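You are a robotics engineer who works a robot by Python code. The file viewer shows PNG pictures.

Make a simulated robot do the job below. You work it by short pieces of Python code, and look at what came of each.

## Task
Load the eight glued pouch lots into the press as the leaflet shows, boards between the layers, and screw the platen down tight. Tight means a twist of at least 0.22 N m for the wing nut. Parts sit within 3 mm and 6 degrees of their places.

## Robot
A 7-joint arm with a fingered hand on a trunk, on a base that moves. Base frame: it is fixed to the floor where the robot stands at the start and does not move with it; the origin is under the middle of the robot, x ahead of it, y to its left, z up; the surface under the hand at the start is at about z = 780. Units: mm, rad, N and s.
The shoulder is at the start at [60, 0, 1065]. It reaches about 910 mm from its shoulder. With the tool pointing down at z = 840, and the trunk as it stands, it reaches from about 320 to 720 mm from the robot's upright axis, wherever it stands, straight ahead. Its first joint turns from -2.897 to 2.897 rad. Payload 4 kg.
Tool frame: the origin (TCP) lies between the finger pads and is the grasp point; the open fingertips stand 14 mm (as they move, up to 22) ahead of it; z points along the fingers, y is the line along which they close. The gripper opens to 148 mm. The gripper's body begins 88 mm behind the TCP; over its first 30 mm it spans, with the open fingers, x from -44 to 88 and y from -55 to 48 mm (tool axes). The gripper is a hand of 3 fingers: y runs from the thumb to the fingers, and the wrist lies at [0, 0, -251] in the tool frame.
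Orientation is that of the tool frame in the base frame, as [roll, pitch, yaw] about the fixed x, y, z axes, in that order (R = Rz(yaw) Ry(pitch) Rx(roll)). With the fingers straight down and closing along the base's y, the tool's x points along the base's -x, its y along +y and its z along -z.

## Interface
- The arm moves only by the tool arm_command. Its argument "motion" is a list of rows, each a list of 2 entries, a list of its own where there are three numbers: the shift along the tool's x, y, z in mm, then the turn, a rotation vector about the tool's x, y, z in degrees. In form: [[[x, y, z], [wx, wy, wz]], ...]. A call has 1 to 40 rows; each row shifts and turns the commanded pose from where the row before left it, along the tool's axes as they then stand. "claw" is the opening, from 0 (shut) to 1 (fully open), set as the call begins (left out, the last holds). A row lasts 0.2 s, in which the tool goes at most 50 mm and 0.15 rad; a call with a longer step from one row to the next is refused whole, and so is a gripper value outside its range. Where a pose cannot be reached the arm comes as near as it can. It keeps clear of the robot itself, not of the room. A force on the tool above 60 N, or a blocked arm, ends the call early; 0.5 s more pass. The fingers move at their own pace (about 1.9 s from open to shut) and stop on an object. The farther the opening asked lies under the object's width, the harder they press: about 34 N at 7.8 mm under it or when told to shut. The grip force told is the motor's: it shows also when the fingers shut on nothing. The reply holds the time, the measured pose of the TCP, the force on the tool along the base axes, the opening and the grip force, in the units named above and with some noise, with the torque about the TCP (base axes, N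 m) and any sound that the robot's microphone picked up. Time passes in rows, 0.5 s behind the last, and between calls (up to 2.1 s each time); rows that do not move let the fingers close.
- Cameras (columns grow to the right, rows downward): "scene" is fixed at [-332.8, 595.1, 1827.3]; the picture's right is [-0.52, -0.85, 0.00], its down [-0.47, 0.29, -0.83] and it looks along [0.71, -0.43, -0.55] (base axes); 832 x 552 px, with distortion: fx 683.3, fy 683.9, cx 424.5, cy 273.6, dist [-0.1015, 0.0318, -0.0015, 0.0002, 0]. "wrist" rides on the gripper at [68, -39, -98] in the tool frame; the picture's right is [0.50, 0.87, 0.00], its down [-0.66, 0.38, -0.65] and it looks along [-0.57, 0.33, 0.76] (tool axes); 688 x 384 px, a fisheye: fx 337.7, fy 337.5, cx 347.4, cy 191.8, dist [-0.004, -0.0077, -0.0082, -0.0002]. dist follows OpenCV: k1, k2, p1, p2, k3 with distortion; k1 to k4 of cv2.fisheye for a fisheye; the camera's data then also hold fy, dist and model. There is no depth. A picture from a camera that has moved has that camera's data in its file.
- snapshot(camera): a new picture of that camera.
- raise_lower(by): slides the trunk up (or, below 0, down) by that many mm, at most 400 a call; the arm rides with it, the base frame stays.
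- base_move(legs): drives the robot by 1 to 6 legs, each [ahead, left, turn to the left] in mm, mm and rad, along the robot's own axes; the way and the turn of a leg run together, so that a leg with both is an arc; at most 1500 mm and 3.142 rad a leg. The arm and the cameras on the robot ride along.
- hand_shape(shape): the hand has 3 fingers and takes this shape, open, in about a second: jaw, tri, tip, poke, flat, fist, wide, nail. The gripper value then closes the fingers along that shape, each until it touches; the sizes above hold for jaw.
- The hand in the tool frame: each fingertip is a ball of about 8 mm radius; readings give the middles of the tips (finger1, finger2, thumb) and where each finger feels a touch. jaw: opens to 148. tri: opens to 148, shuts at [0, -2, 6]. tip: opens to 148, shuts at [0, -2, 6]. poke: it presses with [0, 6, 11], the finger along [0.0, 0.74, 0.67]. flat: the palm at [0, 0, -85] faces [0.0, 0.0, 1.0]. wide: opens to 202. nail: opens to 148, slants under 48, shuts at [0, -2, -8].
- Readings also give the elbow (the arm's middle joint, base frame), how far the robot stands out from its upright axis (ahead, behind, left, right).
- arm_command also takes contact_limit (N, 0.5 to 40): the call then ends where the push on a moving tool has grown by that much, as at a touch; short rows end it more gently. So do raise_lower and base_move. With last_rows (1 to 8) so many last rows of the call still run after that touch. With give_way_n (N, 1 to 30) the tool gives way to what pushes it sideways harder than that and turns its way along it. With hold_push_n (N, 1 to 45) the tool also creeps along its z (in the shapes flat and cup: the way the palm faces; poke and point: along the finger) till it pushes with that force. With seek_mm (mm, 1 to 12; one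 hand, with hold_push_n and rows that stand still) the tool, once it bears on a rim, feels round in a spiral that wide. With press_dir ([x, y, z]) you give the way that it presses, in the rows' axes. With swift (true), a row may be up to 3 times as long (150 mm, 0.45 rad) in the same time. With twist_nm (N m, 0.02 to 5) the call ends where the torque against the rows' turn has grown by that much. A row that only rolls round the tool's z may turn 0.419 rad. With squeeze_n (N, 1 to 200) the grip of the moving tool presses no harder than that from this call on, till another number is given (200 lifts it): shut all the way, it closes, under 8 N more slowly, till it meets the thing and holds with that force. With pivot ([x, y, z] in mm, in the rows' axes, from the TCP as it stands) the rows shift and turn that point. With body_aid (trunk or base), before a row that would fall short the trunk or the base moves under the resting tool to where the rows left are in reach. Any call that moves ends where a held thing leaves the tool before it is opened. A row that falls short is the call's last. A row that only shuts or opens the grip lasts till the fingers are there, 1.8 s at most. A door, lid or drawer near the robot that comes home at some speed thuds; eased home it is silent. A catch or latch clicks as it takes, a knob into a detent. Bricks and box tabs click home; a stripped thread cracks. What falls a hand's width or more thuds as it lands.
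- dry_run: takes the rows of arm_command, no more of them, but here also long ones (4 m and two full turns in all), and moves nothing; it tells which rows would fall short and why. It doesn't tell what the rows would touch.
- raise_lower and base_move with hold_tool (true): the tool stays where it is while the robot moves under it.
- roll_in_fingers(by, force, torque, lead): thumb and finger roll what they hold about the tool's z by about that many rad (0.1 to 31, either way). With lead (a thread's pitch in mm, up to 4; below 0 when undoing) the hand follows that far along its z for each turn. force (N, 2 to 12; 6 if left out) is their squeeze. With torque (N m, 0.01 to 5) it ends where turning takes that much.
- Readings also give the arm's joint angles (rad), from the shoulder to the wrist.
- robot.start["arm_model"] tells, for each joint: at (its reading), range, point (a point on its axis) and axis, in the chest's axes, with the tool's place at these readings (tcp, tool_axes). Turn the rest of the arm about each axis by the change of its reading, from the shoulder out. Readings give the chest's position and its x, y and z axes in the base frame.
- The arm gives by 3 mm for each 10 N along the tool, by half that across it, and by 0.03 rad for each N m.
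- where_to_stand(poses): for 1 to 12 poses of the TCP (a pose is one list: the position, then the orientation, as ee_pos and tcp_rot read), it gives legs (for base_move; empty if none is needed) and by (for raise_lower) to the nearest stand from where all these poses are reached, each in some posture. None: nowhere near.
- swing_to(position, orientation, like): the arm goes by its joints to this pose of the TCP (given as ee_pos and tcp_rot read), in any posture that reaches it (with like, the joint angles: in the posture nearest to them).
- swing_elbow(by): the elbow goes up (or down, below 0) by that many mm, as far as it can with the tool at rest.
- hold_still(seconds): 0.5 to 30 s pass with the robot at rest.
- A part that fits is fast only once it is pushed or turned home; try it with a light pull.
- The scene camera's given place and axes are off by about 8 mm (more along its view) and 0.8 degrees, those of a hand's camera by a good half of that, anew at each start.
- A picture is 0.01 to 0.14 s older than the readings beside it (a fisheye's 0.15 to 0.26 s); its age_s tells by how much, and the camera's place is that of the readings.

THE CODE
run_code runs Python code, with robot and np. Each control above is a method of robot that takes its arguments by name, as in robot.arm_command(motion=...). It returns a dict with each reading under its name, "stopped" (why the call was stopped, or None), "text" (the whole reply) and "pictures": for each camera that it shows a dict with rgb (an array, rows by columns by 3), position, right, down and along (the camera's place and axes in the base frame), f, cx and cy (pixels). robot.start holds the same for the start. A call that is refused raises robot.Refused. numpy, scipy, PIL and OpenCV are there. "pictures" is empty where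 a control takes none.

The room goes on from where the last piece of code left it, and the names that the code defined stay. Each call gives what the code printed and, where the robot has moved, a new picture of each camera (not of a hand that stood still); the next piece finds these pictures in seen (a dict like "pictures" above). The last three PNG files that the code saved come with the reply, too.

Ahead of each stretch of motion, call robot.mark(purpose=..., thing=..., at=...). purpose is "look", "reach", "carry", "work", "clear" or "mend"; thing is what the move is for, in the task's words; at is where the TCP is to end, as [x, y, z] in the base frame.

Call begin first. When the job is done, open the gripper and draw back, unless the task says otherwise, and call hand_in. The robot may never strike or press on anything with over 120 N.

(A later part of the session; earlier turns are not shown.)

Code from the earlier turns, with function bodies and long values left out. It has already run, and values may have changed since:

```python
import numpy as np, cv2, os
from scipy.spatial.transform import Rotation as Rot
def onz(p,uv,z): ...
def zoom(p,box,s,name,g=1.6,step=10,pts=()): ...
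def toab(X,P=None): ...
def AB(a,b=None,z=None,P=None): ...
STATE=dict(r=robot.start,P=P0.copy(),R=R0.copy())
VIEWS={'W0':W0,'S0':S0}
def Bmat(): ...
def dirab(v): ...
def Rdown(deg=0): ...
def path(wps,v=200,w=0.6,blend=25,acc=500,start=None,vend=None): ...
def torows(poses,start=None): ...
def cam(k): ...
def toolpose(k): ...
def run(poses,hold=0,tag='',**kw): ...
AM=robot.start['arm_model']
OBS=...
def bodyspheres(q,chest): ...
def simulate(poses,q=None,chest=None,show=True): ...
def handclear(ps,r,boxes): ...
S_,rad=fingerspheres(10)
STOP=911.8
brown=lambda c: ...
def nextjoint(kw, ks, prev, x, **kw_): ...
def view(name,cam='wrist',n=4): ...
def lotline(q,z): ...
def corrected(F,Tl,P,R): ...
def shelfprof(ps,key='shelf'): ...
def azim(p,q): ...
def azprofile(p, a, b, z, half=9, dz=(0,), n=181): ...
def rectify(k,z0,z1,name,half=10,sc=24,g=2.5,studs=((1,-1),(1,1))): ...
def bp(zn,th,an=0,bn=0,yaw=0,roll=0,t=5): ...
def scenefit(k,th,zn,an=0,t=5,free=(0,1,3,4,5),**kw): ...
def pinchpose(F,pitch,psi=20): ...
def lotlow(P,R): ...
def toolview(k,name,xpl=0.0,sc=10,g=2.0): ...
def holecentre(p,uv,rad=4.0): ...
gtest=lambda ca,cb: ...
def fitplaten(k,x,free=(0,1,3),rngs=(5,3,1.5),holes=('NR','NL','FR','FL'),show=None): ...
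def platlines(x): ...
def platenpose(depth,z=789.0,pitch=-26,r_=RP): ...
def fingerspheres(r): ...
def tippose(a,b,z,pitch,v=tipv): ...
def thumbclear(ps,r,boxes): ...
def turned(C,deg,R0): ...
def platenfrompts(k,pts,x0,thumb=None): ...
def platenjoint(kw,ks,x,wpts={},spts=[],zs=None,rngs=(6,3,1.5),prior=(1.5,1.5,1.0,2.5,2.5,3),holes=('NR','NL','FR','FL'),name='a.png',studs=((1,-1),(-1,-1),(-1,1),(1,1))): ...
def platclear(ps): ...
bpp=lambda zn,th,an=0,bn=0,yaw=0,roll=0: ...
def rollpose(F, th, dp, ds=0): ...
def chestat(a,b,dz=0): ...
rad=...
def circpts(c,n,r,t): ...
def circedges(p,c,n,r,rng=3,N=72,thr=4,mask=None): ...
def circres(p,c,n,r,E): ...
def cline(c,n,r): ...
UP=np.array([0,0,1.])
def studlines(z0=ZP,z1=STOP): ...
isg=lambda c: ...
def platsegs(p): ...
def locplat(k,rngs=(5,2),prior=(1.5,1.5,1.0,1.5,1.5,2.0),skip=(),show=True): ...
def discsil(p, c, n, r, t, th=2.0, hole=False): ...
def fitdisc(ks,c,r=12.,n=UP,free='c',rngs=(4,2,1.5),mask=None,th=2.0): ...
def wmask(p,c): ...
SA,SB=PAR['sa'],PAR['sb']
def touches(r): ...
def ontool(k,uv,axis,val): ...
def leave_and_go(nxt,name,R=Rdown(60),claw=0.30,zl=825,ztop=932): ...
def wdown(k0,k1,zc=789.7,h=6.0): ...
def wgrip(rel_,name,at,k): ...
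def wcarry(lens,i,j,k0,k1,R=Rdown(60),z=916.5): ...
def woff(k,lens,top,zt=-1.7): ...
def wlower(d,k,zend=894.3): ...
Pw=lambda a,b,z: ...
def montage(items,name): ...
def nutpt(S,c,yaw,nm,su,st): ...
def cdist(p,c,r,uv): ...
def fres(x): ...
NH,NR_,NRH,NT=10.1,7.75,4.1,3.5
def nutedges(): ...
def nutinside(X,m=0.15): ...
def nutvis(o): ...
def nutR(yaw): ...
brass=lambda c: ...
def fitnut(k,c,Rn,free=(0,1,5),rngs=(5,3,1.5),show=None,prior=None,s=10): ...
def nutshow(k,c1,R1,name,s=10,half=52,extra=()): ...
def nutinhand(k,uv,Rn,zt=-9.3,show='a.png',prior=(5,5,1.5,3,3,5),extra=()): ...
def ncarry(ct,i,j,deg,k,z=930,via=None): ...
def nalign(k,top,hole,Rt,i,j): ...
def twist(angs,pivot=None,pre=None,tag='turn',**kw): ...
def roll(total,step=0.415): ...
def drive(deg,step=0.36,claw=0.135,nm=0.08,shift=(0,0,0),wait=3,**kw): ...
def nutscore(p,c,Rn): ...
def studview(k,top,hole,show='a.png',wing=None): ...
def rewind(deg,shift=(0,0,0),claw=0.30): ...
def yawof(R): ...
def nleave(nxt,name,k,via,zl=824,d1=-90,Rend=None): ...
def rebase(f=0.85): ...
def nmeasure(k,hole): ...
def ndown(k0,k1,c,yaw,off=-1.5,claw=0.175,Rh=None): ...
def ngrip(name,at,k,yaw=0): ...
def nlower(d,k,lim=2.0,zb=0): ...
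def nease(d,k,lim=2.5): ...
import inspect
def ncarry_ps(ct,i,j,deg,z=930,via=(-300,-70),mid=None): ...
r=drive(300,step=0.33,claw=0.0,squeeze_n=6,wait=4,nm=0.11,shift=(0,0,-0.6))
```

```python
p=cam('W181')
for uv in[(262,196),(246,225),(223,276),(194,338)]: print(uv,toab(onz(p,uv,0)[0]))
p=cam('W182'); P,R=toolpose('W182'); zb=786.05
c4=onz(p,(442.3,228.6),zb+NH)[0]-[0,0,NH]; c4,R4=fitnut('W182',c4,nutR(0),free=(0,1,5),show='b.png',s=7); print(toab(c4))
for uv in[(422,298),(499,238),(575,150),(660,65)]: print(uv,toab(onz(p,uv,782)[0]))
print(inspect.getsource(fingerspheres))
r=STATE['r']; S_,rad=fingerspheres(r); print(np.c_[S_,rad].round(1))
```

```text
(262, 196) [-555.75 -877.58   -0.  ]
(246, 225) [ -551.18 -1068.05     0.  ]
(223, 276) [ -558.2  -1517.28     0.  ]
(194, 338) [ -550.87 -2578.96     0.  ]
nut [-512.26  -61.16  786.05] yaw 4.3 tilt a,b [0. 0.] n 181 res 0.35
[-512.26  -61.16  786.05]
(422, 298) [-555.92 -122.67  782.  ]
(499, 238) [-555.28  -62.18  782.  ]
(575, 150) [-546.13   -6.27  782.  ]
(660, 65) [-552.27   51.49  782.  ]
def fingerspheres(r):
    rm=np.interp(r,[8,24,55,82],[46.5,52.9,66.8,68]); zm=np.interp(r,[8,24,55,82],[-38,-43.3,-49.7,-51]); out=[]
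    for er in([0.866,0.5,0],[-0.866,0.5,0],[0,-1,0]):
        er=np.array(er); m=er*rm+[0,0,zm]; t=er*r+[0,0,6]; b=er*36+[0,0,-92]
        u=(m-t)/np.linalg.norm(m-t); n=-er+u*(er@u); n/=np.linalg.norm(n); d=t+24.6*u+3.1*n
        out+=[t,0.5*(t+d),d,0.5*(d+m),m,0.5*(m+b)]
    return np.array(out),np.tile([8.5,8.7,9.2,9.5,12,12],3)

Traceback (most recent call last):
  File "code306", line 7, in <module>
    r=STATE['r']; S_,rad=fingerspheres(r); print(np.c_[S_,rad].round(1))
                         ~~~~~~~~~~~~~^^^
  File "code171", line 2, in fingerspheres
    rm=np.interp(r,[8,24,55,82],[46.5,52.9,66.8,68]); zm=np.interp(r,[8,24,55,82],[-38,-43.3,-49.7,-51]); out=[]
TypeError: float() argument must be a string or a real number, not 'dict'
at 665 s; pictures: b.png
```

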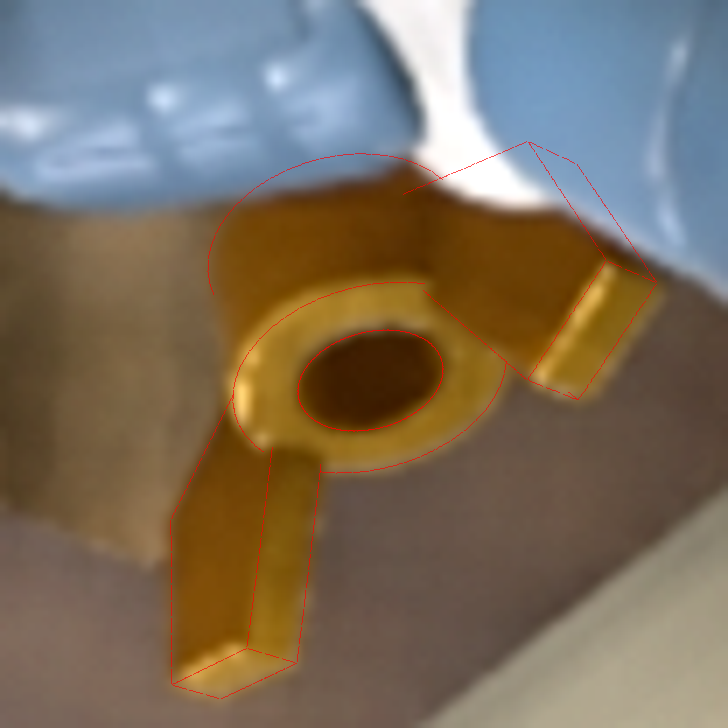

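```python
def ray_tool(k,uv):
    p=cam(k); P,R=toolpose(k); a=ontool(k,uv,2,-60); b=ontool(k,uv,2,-20); d=(b-a)/np.linalg.norm(b-a); o=(np.array(p['position'])-P)@R; return o,d
er=np.array([.866,.5,0]); et=np.array([.5,-.866,0]); g=np.array([.866,-.5,0])
for k,uv,edge in[('W182',(551,187),(551,161)),('W181',(557,186),(557,160)),('W183',(524,189),(524,164)),('W187',(577,187),(577,161))]:
    for w in(8,10,12):
        o,d=ray_tool(k,uv); X=o+d*(w-o@et)/(d@et); o2,d2=ray_tool(k,edge); X2=o2+d2*(w-o2@et)/(d2@et)
        rho=np.linalg.norm(X2-X); print(k,w,'r',(X@er).round(1),'z',X[2].round(1),'rho',rho.round(1),'extent',(X@g+0.5*rho).round(1),'capsule',(0.5*X@er+rho).round(1))
```

```text
W182 8 r 59.2 z -45.3 rho 8.5 extent 40.7 capsule 38.0
W182 10 r 58.6 z -47.0 rho 8.2 extent 42.0 capsule 37.5
W182 12 r 58.0 z -48.7 rho 7.9 extent 43.3 capsule 36.9
W181 8 r 60.6 z -45.7 rho 8.5 extent 41.4 capsule 38.7
W181 10 r 59.9 z -47.4 rho 8.2 extent 42.7 capsule 38.1
W181 12 r 59.3 z -49.1 rho 7.9 extent 44.0 capsule 37.5
W183 8 r 53.2 z -42.5 rho 8.3 extent 37.7 capsule 34.9
W183 10 r 52.8 z -44.3 rho 8.0 extent 39.1 capsule 34.4
W183 12 r 52.4 z -46.1 rho 7.8 extent 40.5 capsule 34.0
W187 8 r 64.7 z -48.4 rho 8.2 extent 43.4 capsule 40.6
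W187 10 r 63.9 z -50.1 rho 8.0 extent 44.6 capsule 39.9
W187 12 r 63.1 z -51.7 rho 7.7 extent 45.8 capsule 39.2
at 665 s; pictures: none, as the robot has not moved
```

```python
Aax=dirab([1,0,0])
def Rlean(th,yaw=0): return Rot.from_rotvec(np.radians(th)*np.cross(UP,Aax)).as_matrix()@Rdown(-90+yaw)
print(yawof(STATE['R']), toab(np.zeros(3)+(-Rlean(10)[:,2]*100))-toab(np.zeros(3)))
P0=STATE['P'].copy(); a0=toab(P0); R0=STATE['R']; d0=yawof(R0); d0=d0-360 if d0>0 else d0
f=lambda s:Rdown(d0+s*(-90-d0)); Re=Rlean(10,1)
ps0=[(P0,R0)]*3+[(P0+[0,0,h],R0) for h in(6,16)]
ps=path([(AB(a0[0],a0[1],932),f(0.05)),(AB(-270,-62,934),f(0.75)),(AB(-480,-61,865),Re),(AB(-503,-61,824),Re)],v=170,w=0.7,blend=14,start=ps0[-1])
simulate(ps0+ps); print(len(ps)); print(robot.dry_run(motion=torows(ps0+ps))['text'][:300])
```

```text
-139.3628375001154 [17.36  0.   98.48]
Traceback (most recent call last):
  File "code308", line 8, in <module>
    simulate(ps0+ps); print(len(ps)); print(robot.dry_run(motion=torows(ps0+ps))['text'][:300])
    ~~~~~~~~^^^^^^^^
  File "code26", line 38, in simulate
    q,e=IK(P,R,q,chest); emax=max(emax,e); X,rad=bodyspheres(q,chest); lim=min(lim,np.minimum(q-Arng[:,0],Arng[:,1]-q).min())
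        ~~^^^^^^^^^^^^^
  File "code26", line 14, in IK
    p,r,pts,ax=FK(q,chest); e=np.r_[P-p,250*Rot.from_matrix(R@r.T).as_rotvec()]
               ~~^^^^^^^^^
  File "code26", line 8, in FK
    pts.append(R@Apt[i]+t); ax.append(R@Aax[i])
                                      ~^~~~~~~
ValueError: matmul: Input operand 1 does not have enough dimensions (has 0, gufunc core with signature (n?,k),(k,m?)->(n?,m?) requires 1)
at 665 s; pictures: none, as the robot has not moved
```

```python
Aax=np.array(AM['axis']); Aax/=np.linalg.norm(Aax,axis=1,keepdims=True)
def Rlean(th,yaw=0): return Rot.from_rotvec(np.radians(th)*np.cross(UP,dirab([1,0,0]))).as_matrix()@Rdown(-90+yaw)
simulate(ps0+ps); print(len(ps)); print(robot.dry_run(motion=torows(ps0+ps))['text'][:300])
```

```text
ik err 0.2 limit gap 0.12 {'rwall': (21, 27, 28), 'studs': (50, 2, 28)} q [ 0.47  0.72 -0.33  1.09  0.12  1.22  0.55] elbow [-186. -235. 1101.]
23
every row is in reach
fingertips at the last pose, as now bent (base frame): [[641.0, -339.0, 835.0], [618.0, -345.0, 836.0], [623.0, -321.0, 832.0]]
at 665 s; pictures: scene, wrist
```

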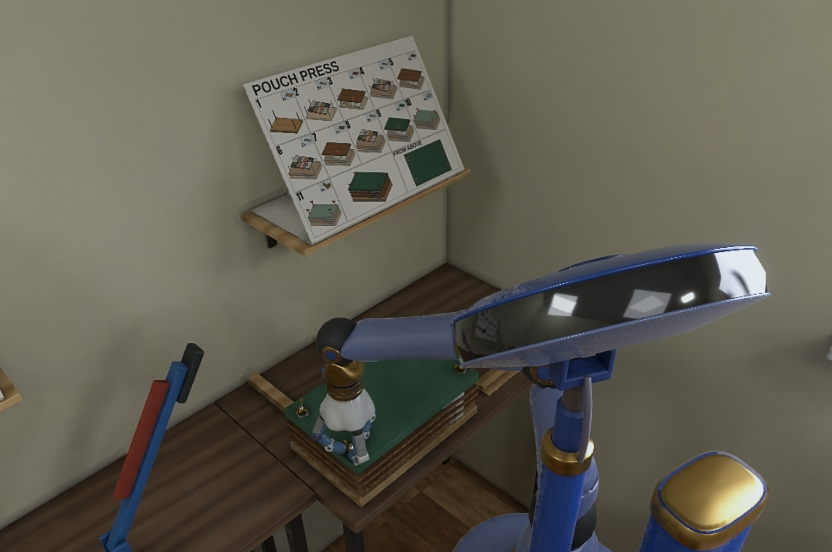

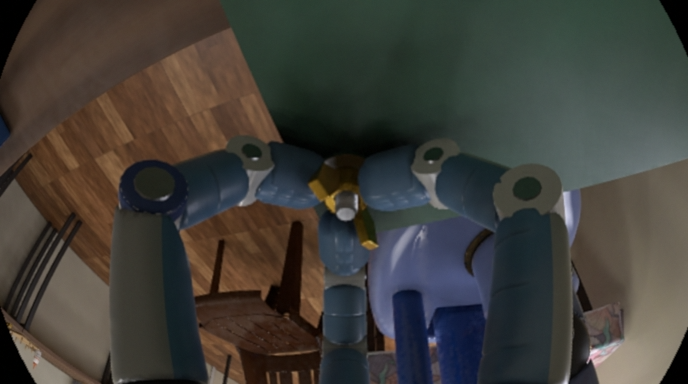

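```python
robot.mark(purpose='clear',thing='wing nut 3',at=[float(v) for v in AB(a0[0],a0[1],925)])
r=run(ps0,claw=0.30,tag='open')
robot.mark(purpose='reach',thing='wing nut 4',at=[float(v) for v in AB(-514,-61,786)])
ps=path([(AB(a0[0],a0[1],932),f(0.05)),(AB(-270,-62,934),f(0.75)),(AB(-475,-61,868),Re),(AB(-503,-61,824),Re)],v=170,w=0.7,blend=14,acc=250)
r=run(ps,hold=3,claw=0.20,tag='to nut 4'); view('W194'); zoom(cam('W194'),(250,100,450,280),5,'a.png',g=1.5)
```

```text
open t 667.1 stop None | abz [148.42 -70.51 911.4 ] err [ 0.8  1.2 -1.3] [ 0.07 -0.12  0.4 ] | F [0.5, 0.8, 0.9] T [-0.04, 0.02, 0.02] | w 46.3 0.0
    tips [[26.0, 15.0, -8.1], [-26.0, 15.6, -8.4], [0.2, -30.0, -7.8]] ['stops so far: 1']
to nut 4 t 672.6 stop None | abz [-503.21  -56.22  826.6 ] err [4.66 1.07 2.6 ] [-0.08  0.04  0.02] | F [-0.8, -0.4, -0.4] T [0.0, 0.02, 0.0] | w 29.5 0.1
    tips [[20.4, 10.7, -8.2], [-19.3, 11.0, -7.9], [-0.4, -22.3, -7.3]] ['mean force: [0.05, -0.33, 0.14]', 'stops so far: 1']
at 673 s; pictures: scene, wrist, a.png
```

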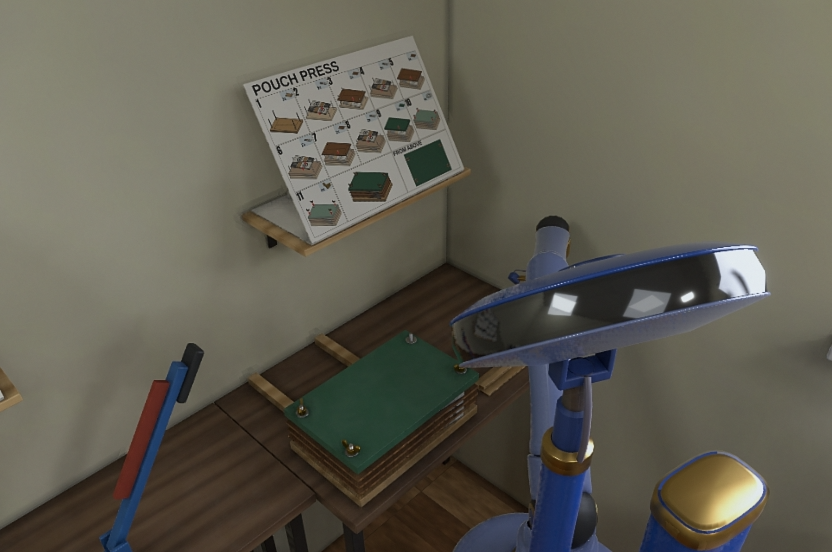

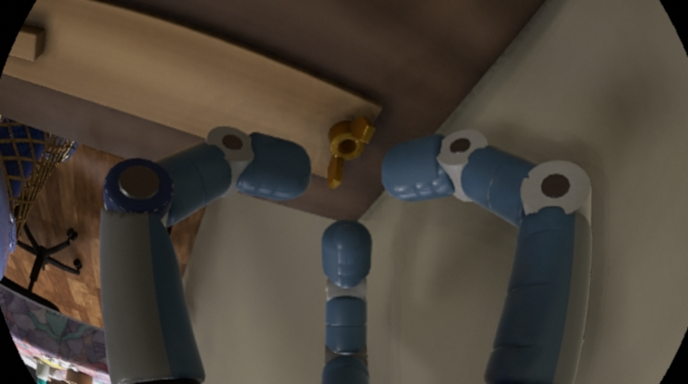

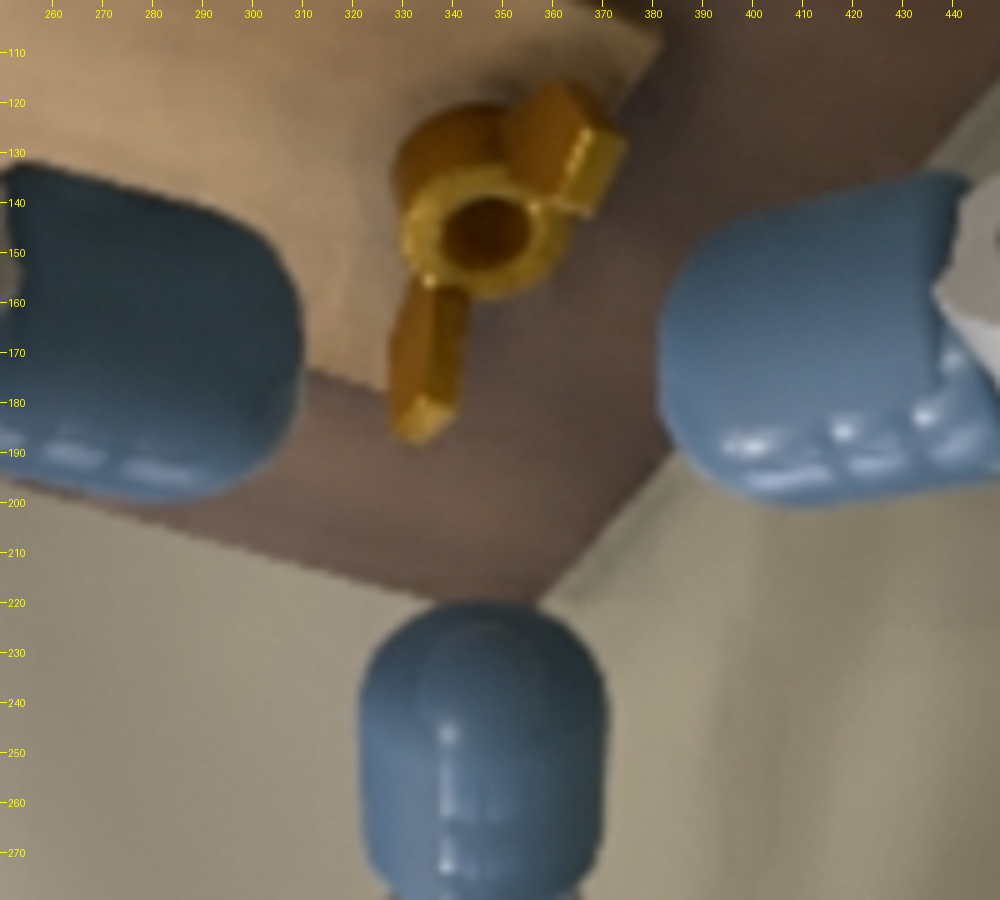

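```python
rebase(0.85)
c,yaw=nmeasure('W194',(346.6,146)); print(toab(c),yaw)
p=cam('W194'); P,R=toolpose('W194'); print(toab(P))
for uv in[(357,219),(384,190),(435,133),(449,117),(530,25)]: print(uv,toab(onz(p,uv,c[2]-4)[0]))
for uv in[(382,107),(373,120)]: print('strip end',uv,toab(onz(p,uv,c[2])[0]))
```

```text
nut [-512.33  -61.56  784.01] yaw 3.4 tilt a,b [0. 0.] n 224 res 0.26
[-512.33  -61.56  784.01] 3.4043312503173273
[-503.9   -56.47  826.22]
(357, 219) [-556.17 -117.86  780.01]
(384, 190) [-556.98  -88.81  780.01]
(435, 133) [-557.71  -41.72  780.01]
(449, 117) [-557.85  -29.94  780.01]
(530, 25) [-559.82   34.81  780.01]
strip end (382, 107) [-520.46  -40.45  784.01]
strip end (373, 120) [-520.73  -48.53  784.01]
at 673 s; pictures: b.png
```

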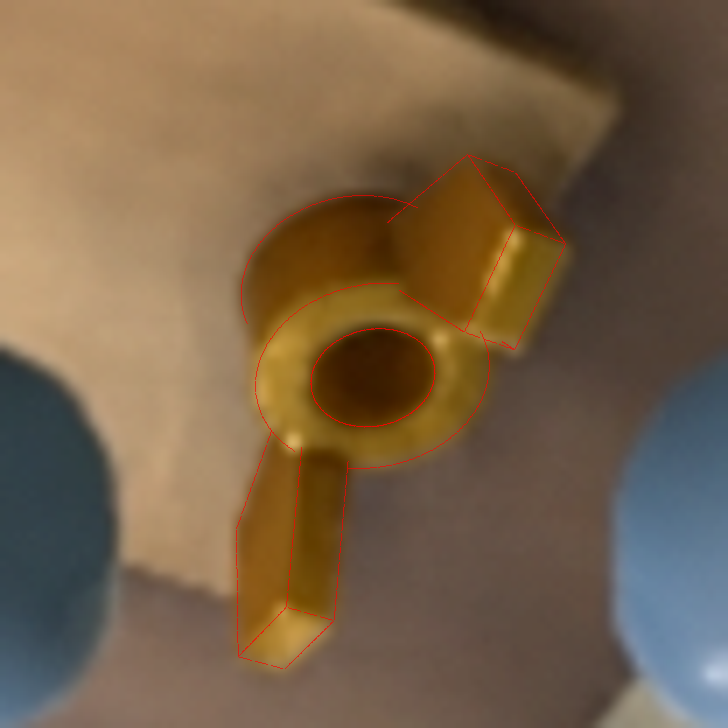

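```python
P,R=toolpose('W194'); rel_=toab(c)-toab(P); tgt=toab(STATE['P'])+[rel_[0]-2.9,rel_[1],0]; Rh=Rlean(10,2.5); a1=toab(STATE['P']); print(tgt)
ps=[(AB(a1[0]+s*(tgt[0]-a1[0]),a1[1]+s*(tgt[1]-a1[1]),z_),Rh) for s,z_ in((0.4,823),(0.8,819.5),(1,815),(1,810),(1,805),(1,800),(1,796),(1,793),(1,791),(1,789.5),(1,788),(1,786.5),(1,785),(1,783.5))]
r=run(ps,hold=1,claw=0.175,contact_limit=2.5,tag='down')
view('W195'); P,R=toolpose('W195')
c1,R1=fitnut('W195',np.r_[(P-dirab([-2.9,0,0]))[:2],P[2]-3],nutR(yaw),free=(0,1,2,5),show='a.png',prior=(5,5,1.5,9,9,3),s=8); print('rel',toab(c1)-toab(P),'tool',toab(P))
```

```text
[-514.51  -62.04  826.21]
down t 675.8 stop stopped in row 13: the force on the tool changed by as much as was asked; the commanded pose now lies on the row's line, as far along as the tool got | abz [-513.91  -62.19  787.8 ] err [-0.31  0.54  4.3 ] [ 0.1  -0.36  0.31] | F [0.6, 1.1, 0.6] T [0.07, 0.0, 0.04] | w 25.5 0.1
    tips [[17.9, 11.4, -7.6], [-17.7, 10.5, -8.7], [0.3, -21.0, -7.8]] ['touch: [-, -, [0.5, -22.5, 0.3]]', 'stops so far: 1', "stopped in row 13: the force on the tool changed by as much as was asked; the commanded pose now lies on the row's line, as far along as the tool got"]
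nut [-512.13  -61.42  784.53] yaw 3.4 tilt a,b [0. 0.] n 202 res 0.28
rel [ 1.92  0.18 -3.79] tool [-514.06  -61.61  788.32]
at 676 s; pictures: scene, wrist, a.png
```

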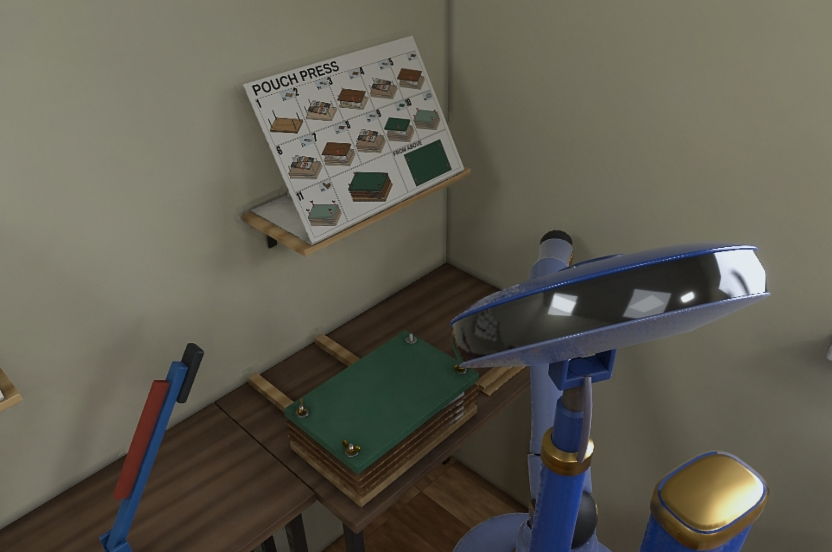

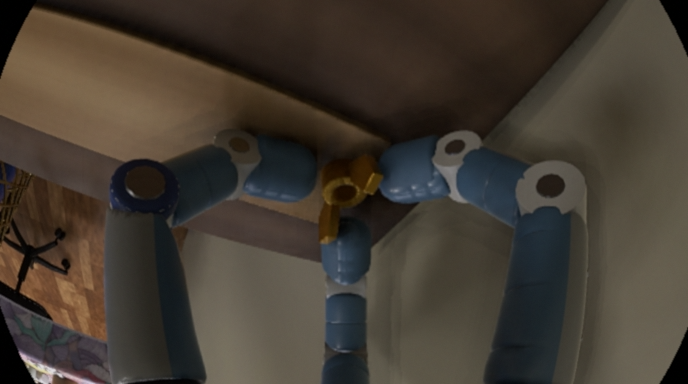

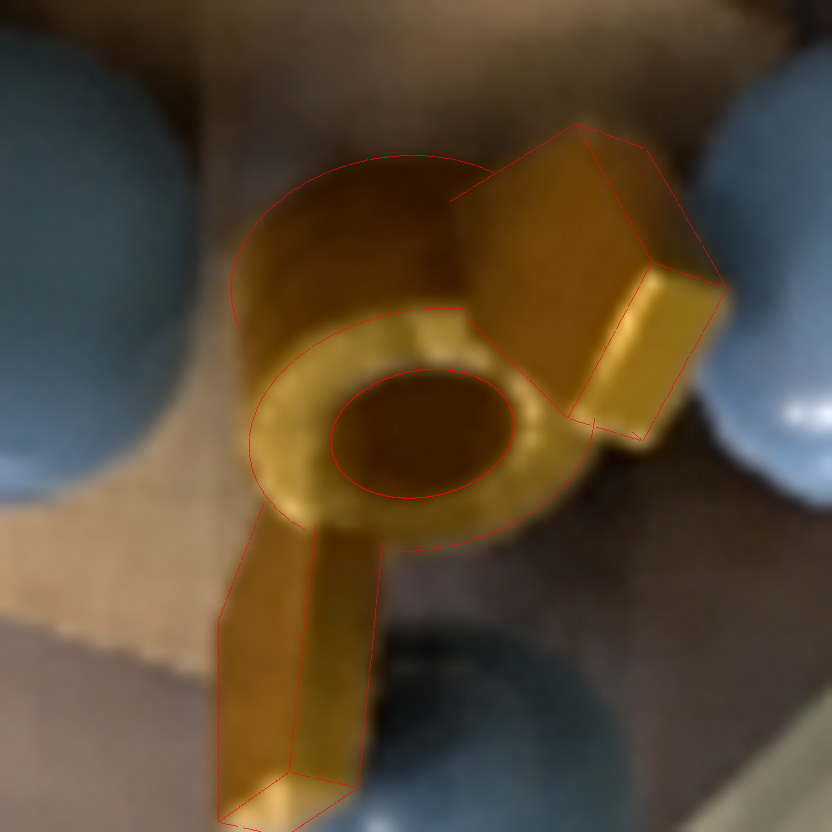

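```python
r=run([],hold=6,claw=0.0,squeeze_n=7,hold_push_n=2.0,tag='close')
view('W196'); zoom(cam('W196'),(290,130,400,260),8,'a.png',g=1.8)
```

```text
close t 678.5 stop None | abz [-514.    -61.49  788.  ] err [0.7 0.1 0.2] [0. 0. 0.] | F [0.7, 0.1, 1.7] T [0.0, 0.01, -0.01] | w 13.7 6.7
    tips [[12.7, 7.5, -9.2], [-9.7, 6.3, -9.5], [-0.1, -15.4, -8.8]] ['mean force: [0.35, 0.37, 2.06]', 'touch: [[8.6, 2.9, -8.1], [-5.7, 1.6, -8.1], [2.1, -11.3, -6.3]]', 'stops so far: 1']
at 678 s; pictures: scene, wrist, a.png
```

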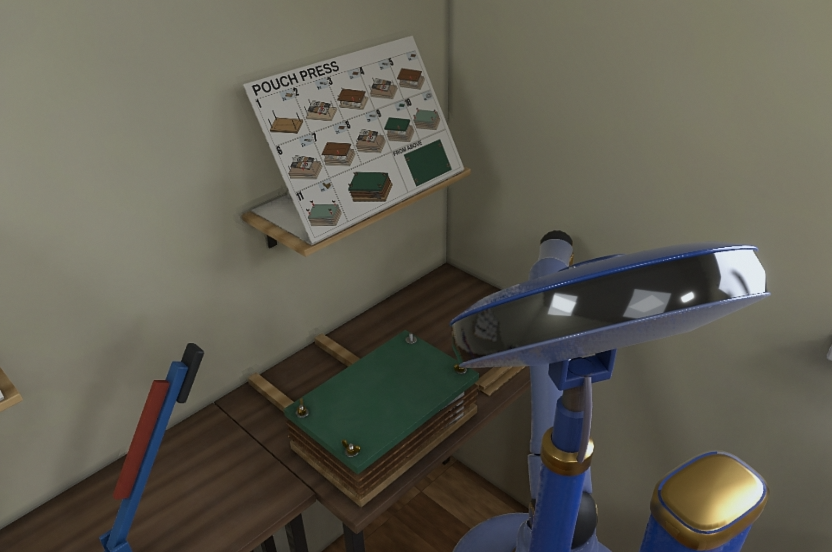

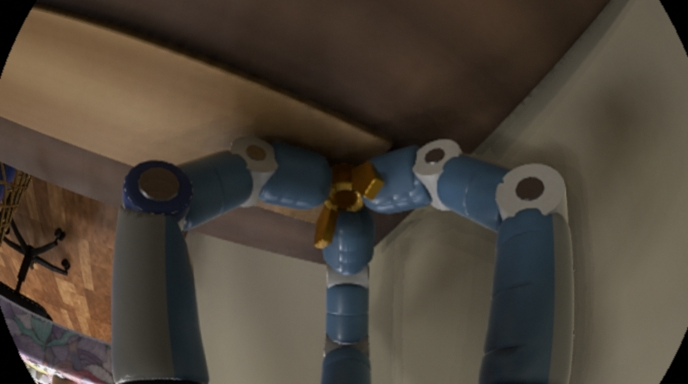

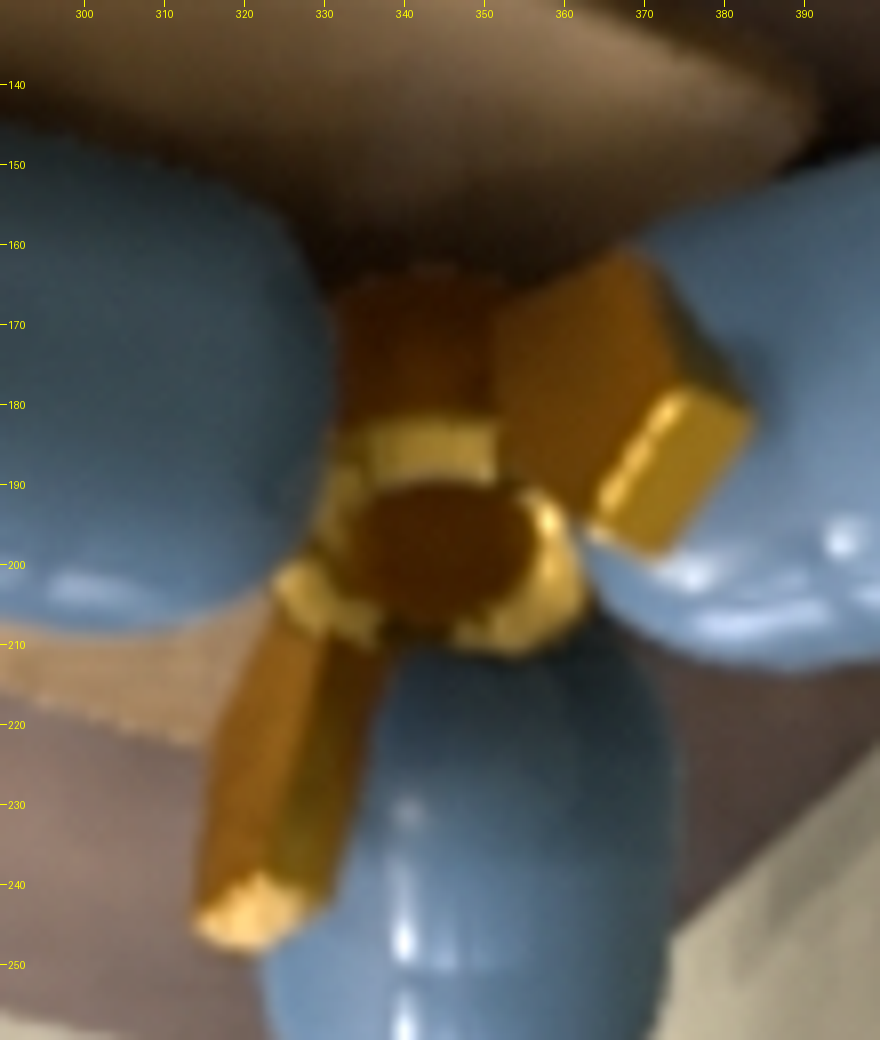

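```python
robot.mark(purpose='carry',thing='wing nut 4',at=[float(v) for v in AB(-SA,SB,900)]); P0=STATE['P'].copy()
r=run([(P0+dirab([da,0,h]),STATE['R']) for da,h in((0,3),(0.5,8),(2,16),(5,26),(9,34))],tag='lift')
view('W197'); zoom(cam('W197'),(290,130,400,260),8,'b.png',g=1.8)
P,R=toolpose('W197')
ct,Rt=nutinhand('W197',(344.5,198.3),Rot.from_rotvec(np.radians(5)*np.cross(UP,dirab([1,0,0]))).as_matrix()@nutR(-1),zt=-7.0,prior=(5,5,2.5,6,6,6))
```

```text
lift t 679.9 stop None | abz [-504.77  -61.84  821.6 ] err [-0.4   0.12 -0.4 ] [ 0.   -0.    0.11] | F [0.1, -0.1, -0.1] T [0.01, 0.01, 0.03] | w 12.9 4.7
    tips [[12.4, 6.6, -8.2], [-11.5, 6.5, -10.4], [-0.1, -15.4, -8.8]] ['touch: [[10.4, 2.2, -8.6], [-6.7, 2.0, -6.3], [1.6, -10.3, -6.2]]', 'stops so far: 1']
nut [-503.77  -62.29  817.75] yaw -2.3 tilt a,b [8.3 1.8] n 151 res 0.23
  base in tool [-0.28 -1.24  2.  ] axis in tool (deg) [2.04 1.72] wing dir 4.8
at 680 s; pictures: scene, wrist, b.png, a.png
```

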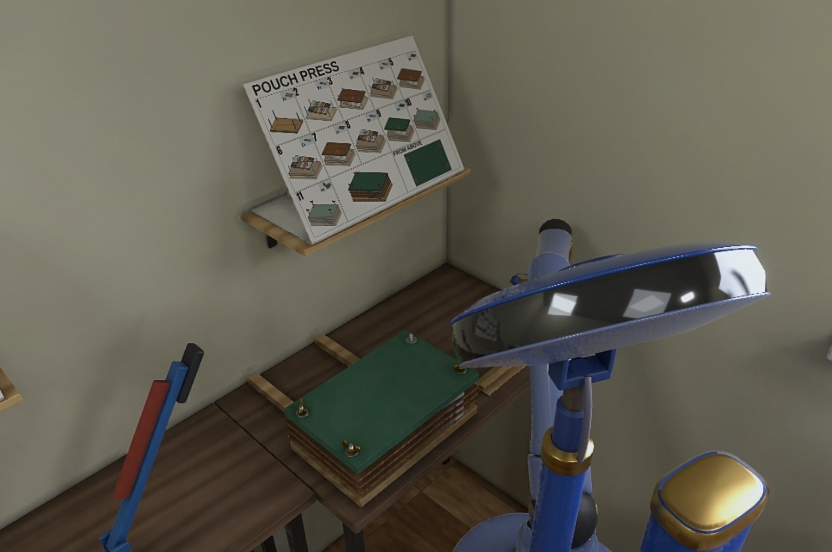

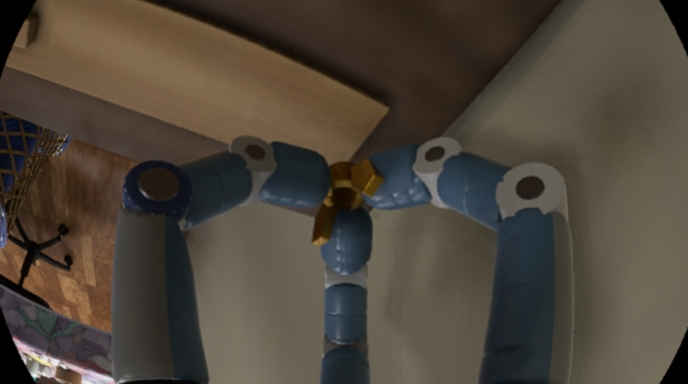

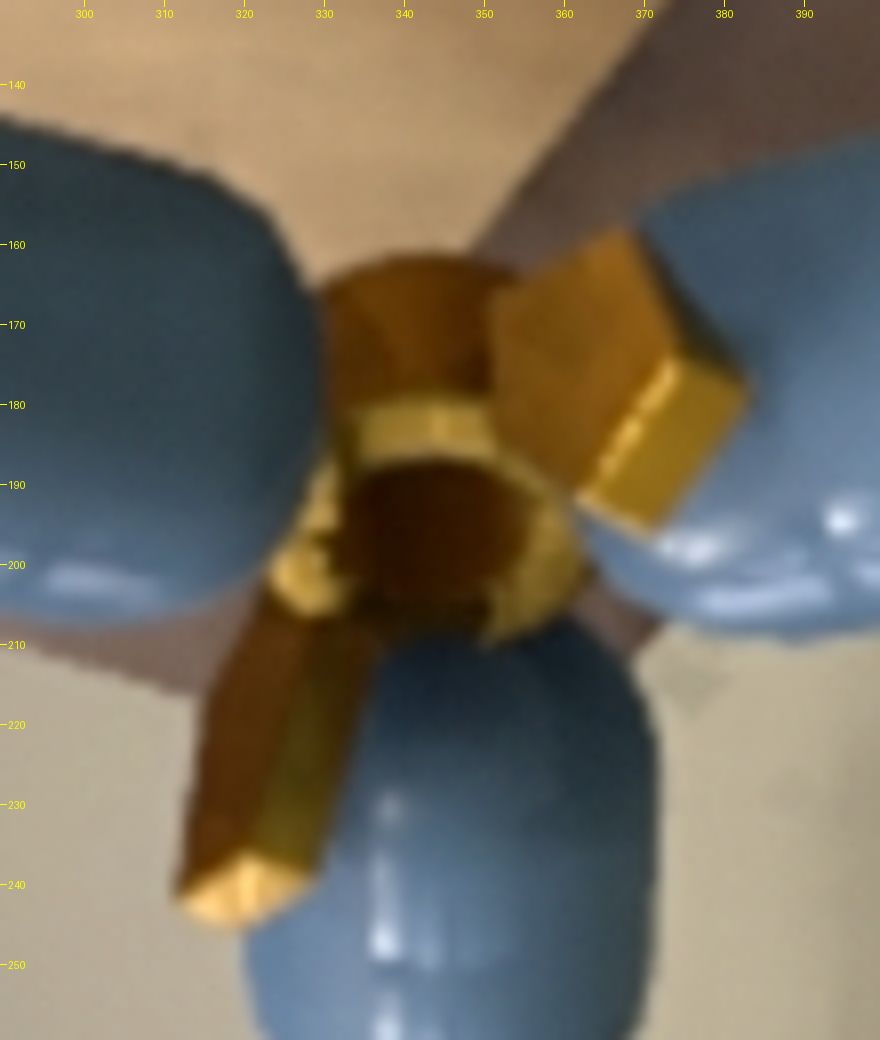

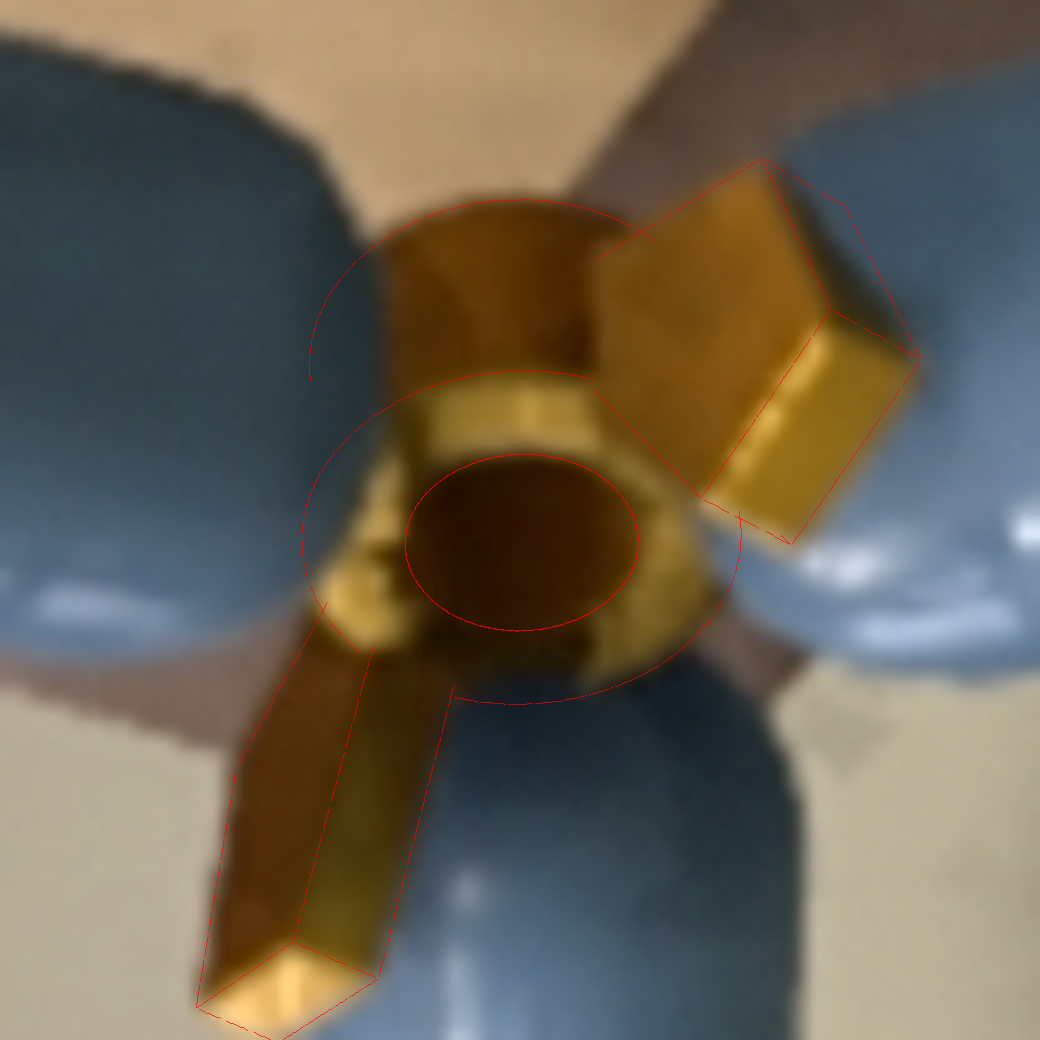

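```python
def ps4(deg):
    Rf=Rdown(deg); Pn=lambda z,db=0:AB(-SA,SB+db,z)-(Rf@ct)*[1,1,0]; f=lambda s:Rdown(-88+s*(deg+88))
    return path([(AB(-465,-62,850),Rlean(3,6)),(AB(-300,-45,932),f(0.36)),(AB(-185,0,938),f(0.7)),(Pn(936,-8),f(0.95)),(Pn(931),Rf)],v=150,w=0.71,blend=14)
for deg in(145,152):
    ps=ps4(deg); simulate(ps); print(len(ps))
print(robot.dry_run(motion=torows(ps))['text'][:200])
```

```text
ik err 0.2 limit gap 0.33 {'shelf': (13, 31, 24), 'rwall': (25, 0, 28)} q [ 0.3   0.46  0.45  1.19 -0.2   1.54 -2.67] elbow [ -94. -252. 1157.]
32
ik err 0.2 limit gap 0.21 {'shelf': (13, 31, 24), 'rwall': (25, 0, 28)} q [ 0.31  0.46  0.47  1.19 -0.2   1.54 -2.79] elbow [ -96. -252. 1157.]
32
every row is in reach
fingertips at the last pose, as now bent (base frame): [[645.0, 29.0, 936.0], [650.0, 51.0, 938.0], [669.0, 36.0, 936.0]]
at 680 s; pictures: scene, wrist
```

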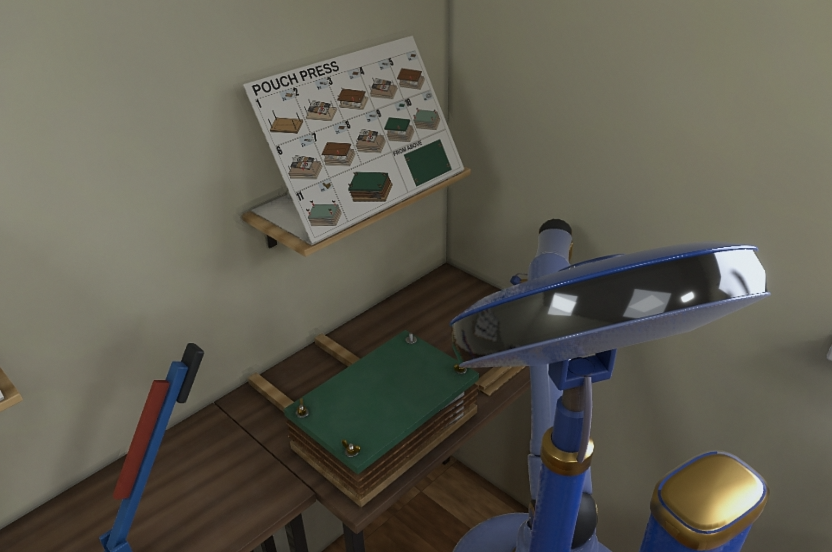

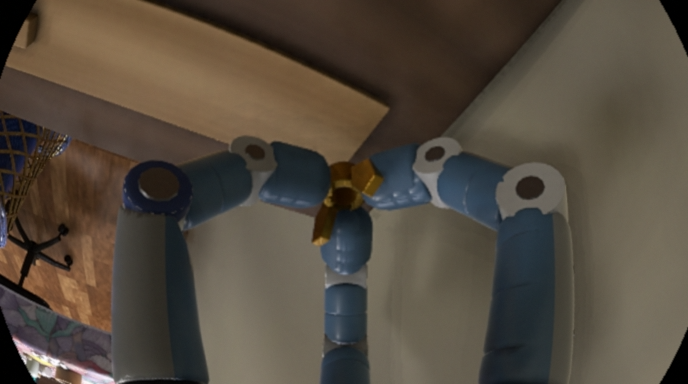

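```python
ps=ps4(148); r=run(ps,hold=3,tag='over'); print(r['joint angles'])
view('W198'); zoom(cam('W198'),(290,110,400,250),8,'a.png',g=1.6)
```

```text
over t 687.0 stop None | abz [-146.04   68.91  928.3 ] err [ 0.07  0.32 -2.7 ] [-0.15  0.5   0.1 ] | F [0.0, 0.4, 0.2] T [0.01, 0.0, -0.01] | w 12.8 7.4
    tips [[12.4, 6.6, -8.2], [-10.5, 6.6, -9.1], [-0.1, -15.4, -8.8]] ['mean force: [0.4, 0.01, -0.02]', 'touch: [[10.4, 2.1, -7.0], [-7.0, 0.3, -5.9], [2.1, -10.0, -6.0]]', 'stops so far: 1']
[0.298, 0.469, 0.459, 1.185, -0.204, 1.539, -2.723]
at 687 s; pictures: scene, wrist, a.png
```

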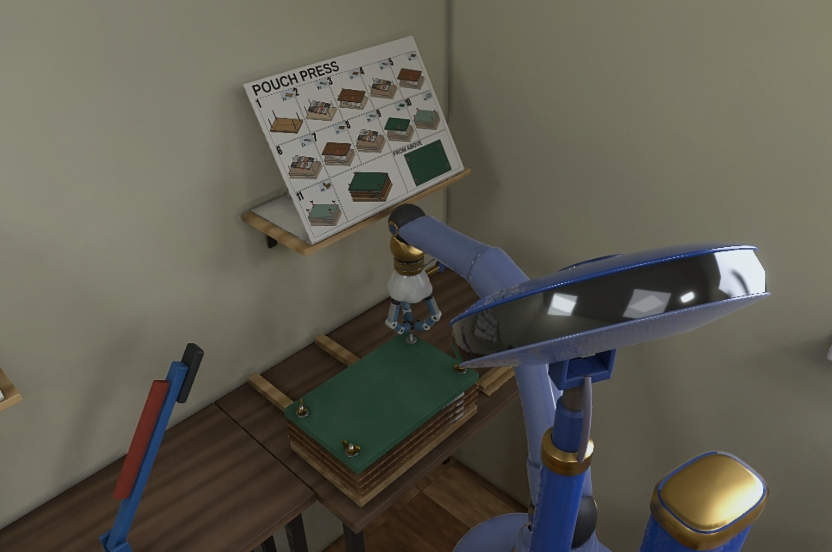

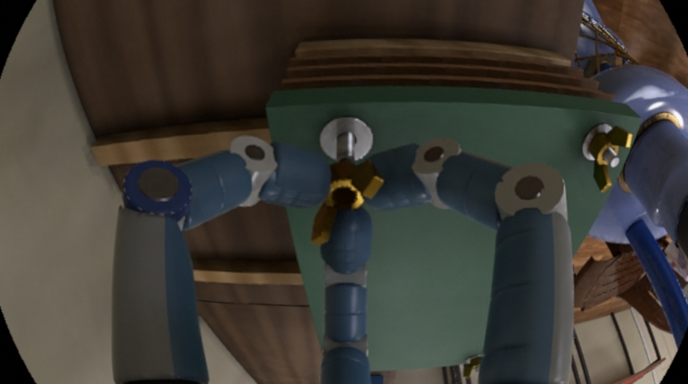

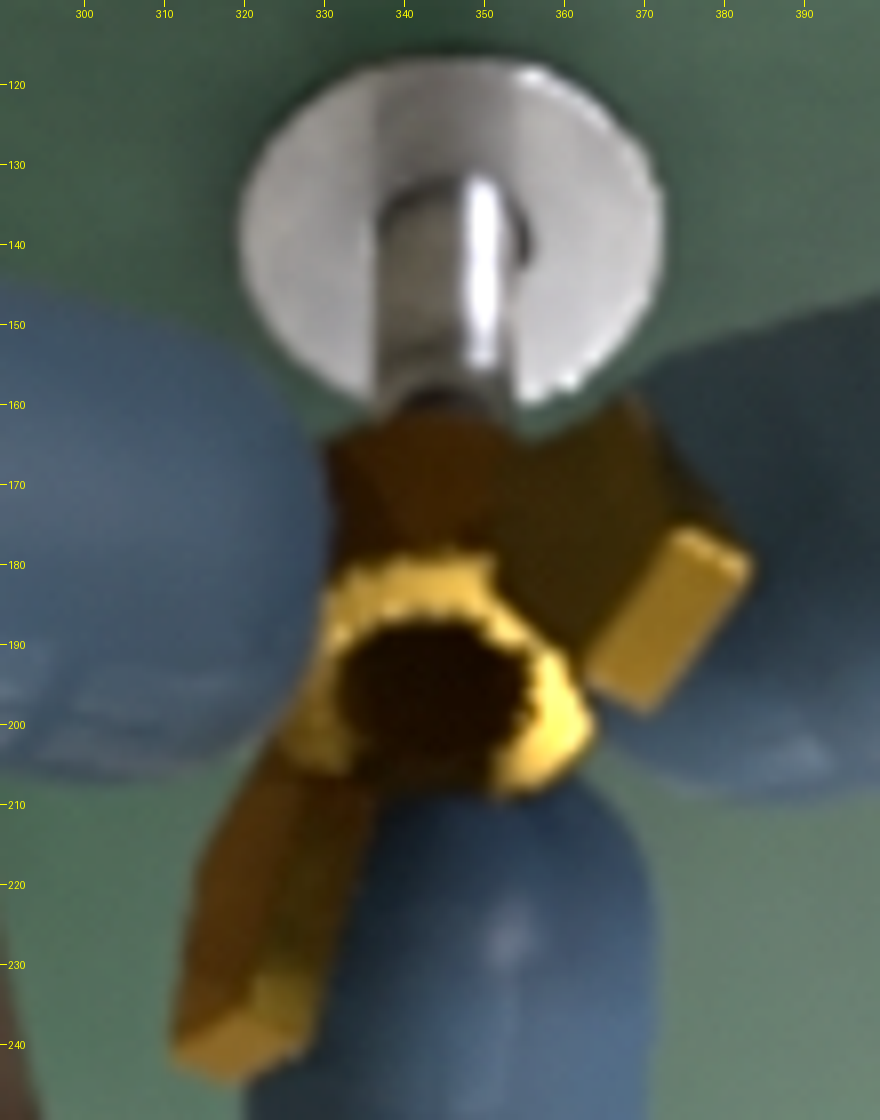

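```python
k='W198'; P,R=toolpose(k); p=cam(k); top=(344.8,163.6); S0=onz(p,top,STOP)[0]
cw,_,_=fitdisc([k],np.r_[S0[:2],894.4],12.,th=1.6,mask=lambda uv:uv[1]<top[1]-9 and abs(uv[0]-top[0])>7)
ct,Rt=nutinhand(k,(343.6,195.6),R@Rt,zt=-8.0,show='b.png',prior=(5,5,1.5,5,5,5)); C=P+R@ct
print('tool',toab(P),'reading z',VIEWS[k]['state']['ee_pos'][2],'washer says tool z',P[2]+894.4-cw[2])
for zt_ in(P[2],VIEWS[k]['state']['ee_pos'][2],P[2]+894.4-cw[2]):
    S=onz(p,top,STOP+P[2]-zt_)[0]; print('  tool z',round(zt_,1),'stud-nut ab',toab(S)-toab(C),'tool xy',((S-C)@R)[:2])
print('nut axis in ab',np.degrees((Bmat().T@(R@Rt)[:,2])[:2]))
```

```text
disc [-143.31   69.83  892.34] r 12.0 tilt [0. 0.] res 0.25 57
nut [-147.08   70.61  924.51] yaw -127.5 tilt a,b [ 1.2 -1.7] n 151 res 0.27
  base in tool [-0.66 -1.16  2.73] axis in tool (deg) [0.14 2.39] wing dir 5.6
tool [-147.02   69.29  927.25] reading z 928.3 washer says tool z 929.3111862844131
  tool z 927.3 stud-nut ab [  2.58  -0.49 -12.71] tool xy [-2.    1.71]
  tool z 928.3 stud-nut ab [  3.34  -0.44 -13.76] tool xy [-2.67  2.07]
  tool z 929.3 stud-nut ab [  4.07  -0.4  -14.77] tool xy [-3.33  2.41]
nut axis in ab [ 1.24 -1.67]
at 687 s; pictures: b.png
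```

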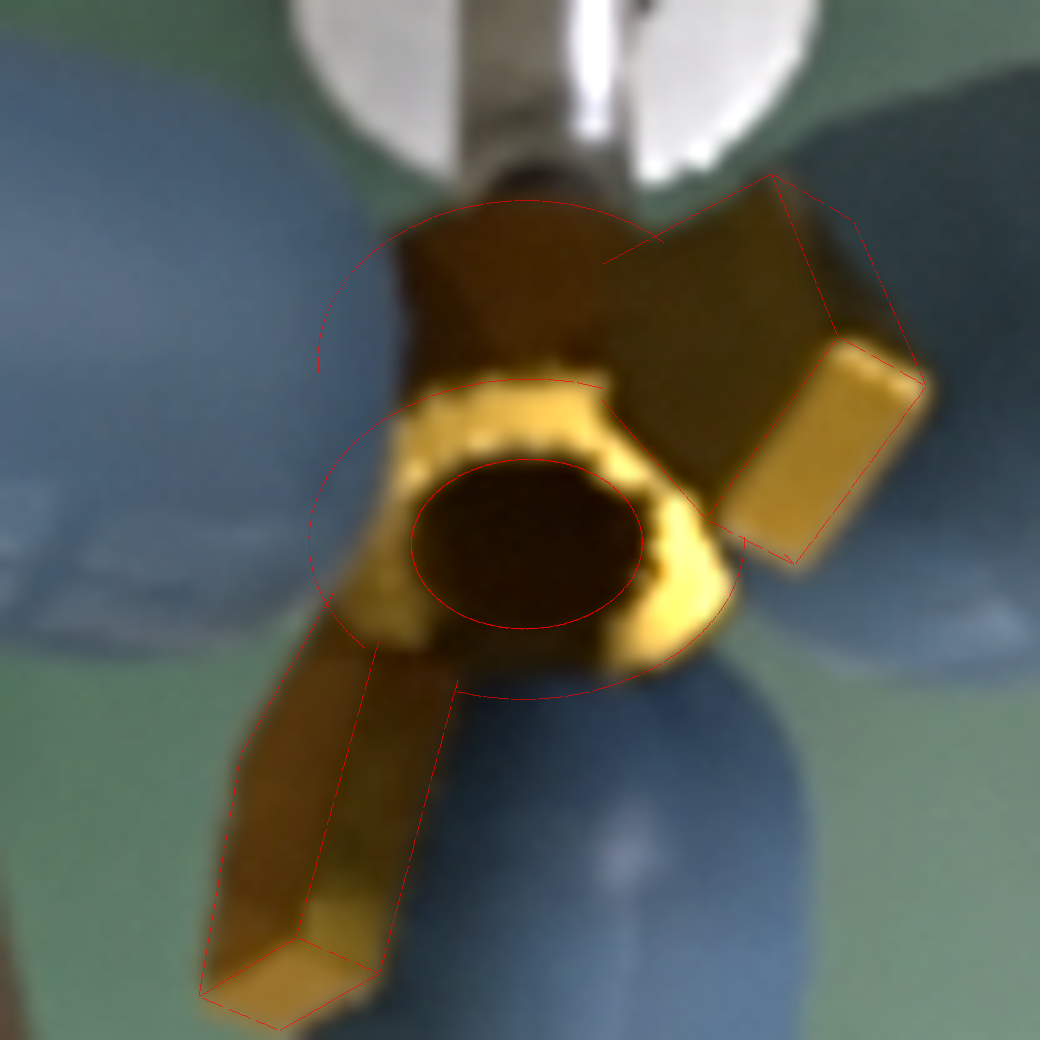

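```python
rebase(0.9); r=nlower((3.3,-0.45),'W199',zb=2.0)
```

```text
down t 689.9 stop stopped in row 12: the force on the tool changed by as much as was asked; the commanded pose now lies on the row's line, as far along as the tool got | abz [-142.33   68.27  901.6 ] err [-0.28  0.37  4.6 ] [-0.12  0.61 -0.02] | F [-0.1, -0.3, -2.2] T [0.02, 0.02, -0.02] | w 12.8 7.1
    tips [[12.4, 6.6, -8.2], [-11.6, 4.9, -9.2], [0.2, -15.8, -8.1]] ['touch: [[10.4, 0.8, -6.1], [-8.0, -0.2, -4.6], [2.2, -10.5, -6.8]]', 'stops so far: 1', "stopped in row 12: the force on the tool changed by as much as was asked; the commanded pose now lies on the row's line, as far along as the tool got"]
at 690 s; pictures: scene, wrist, a.png
```

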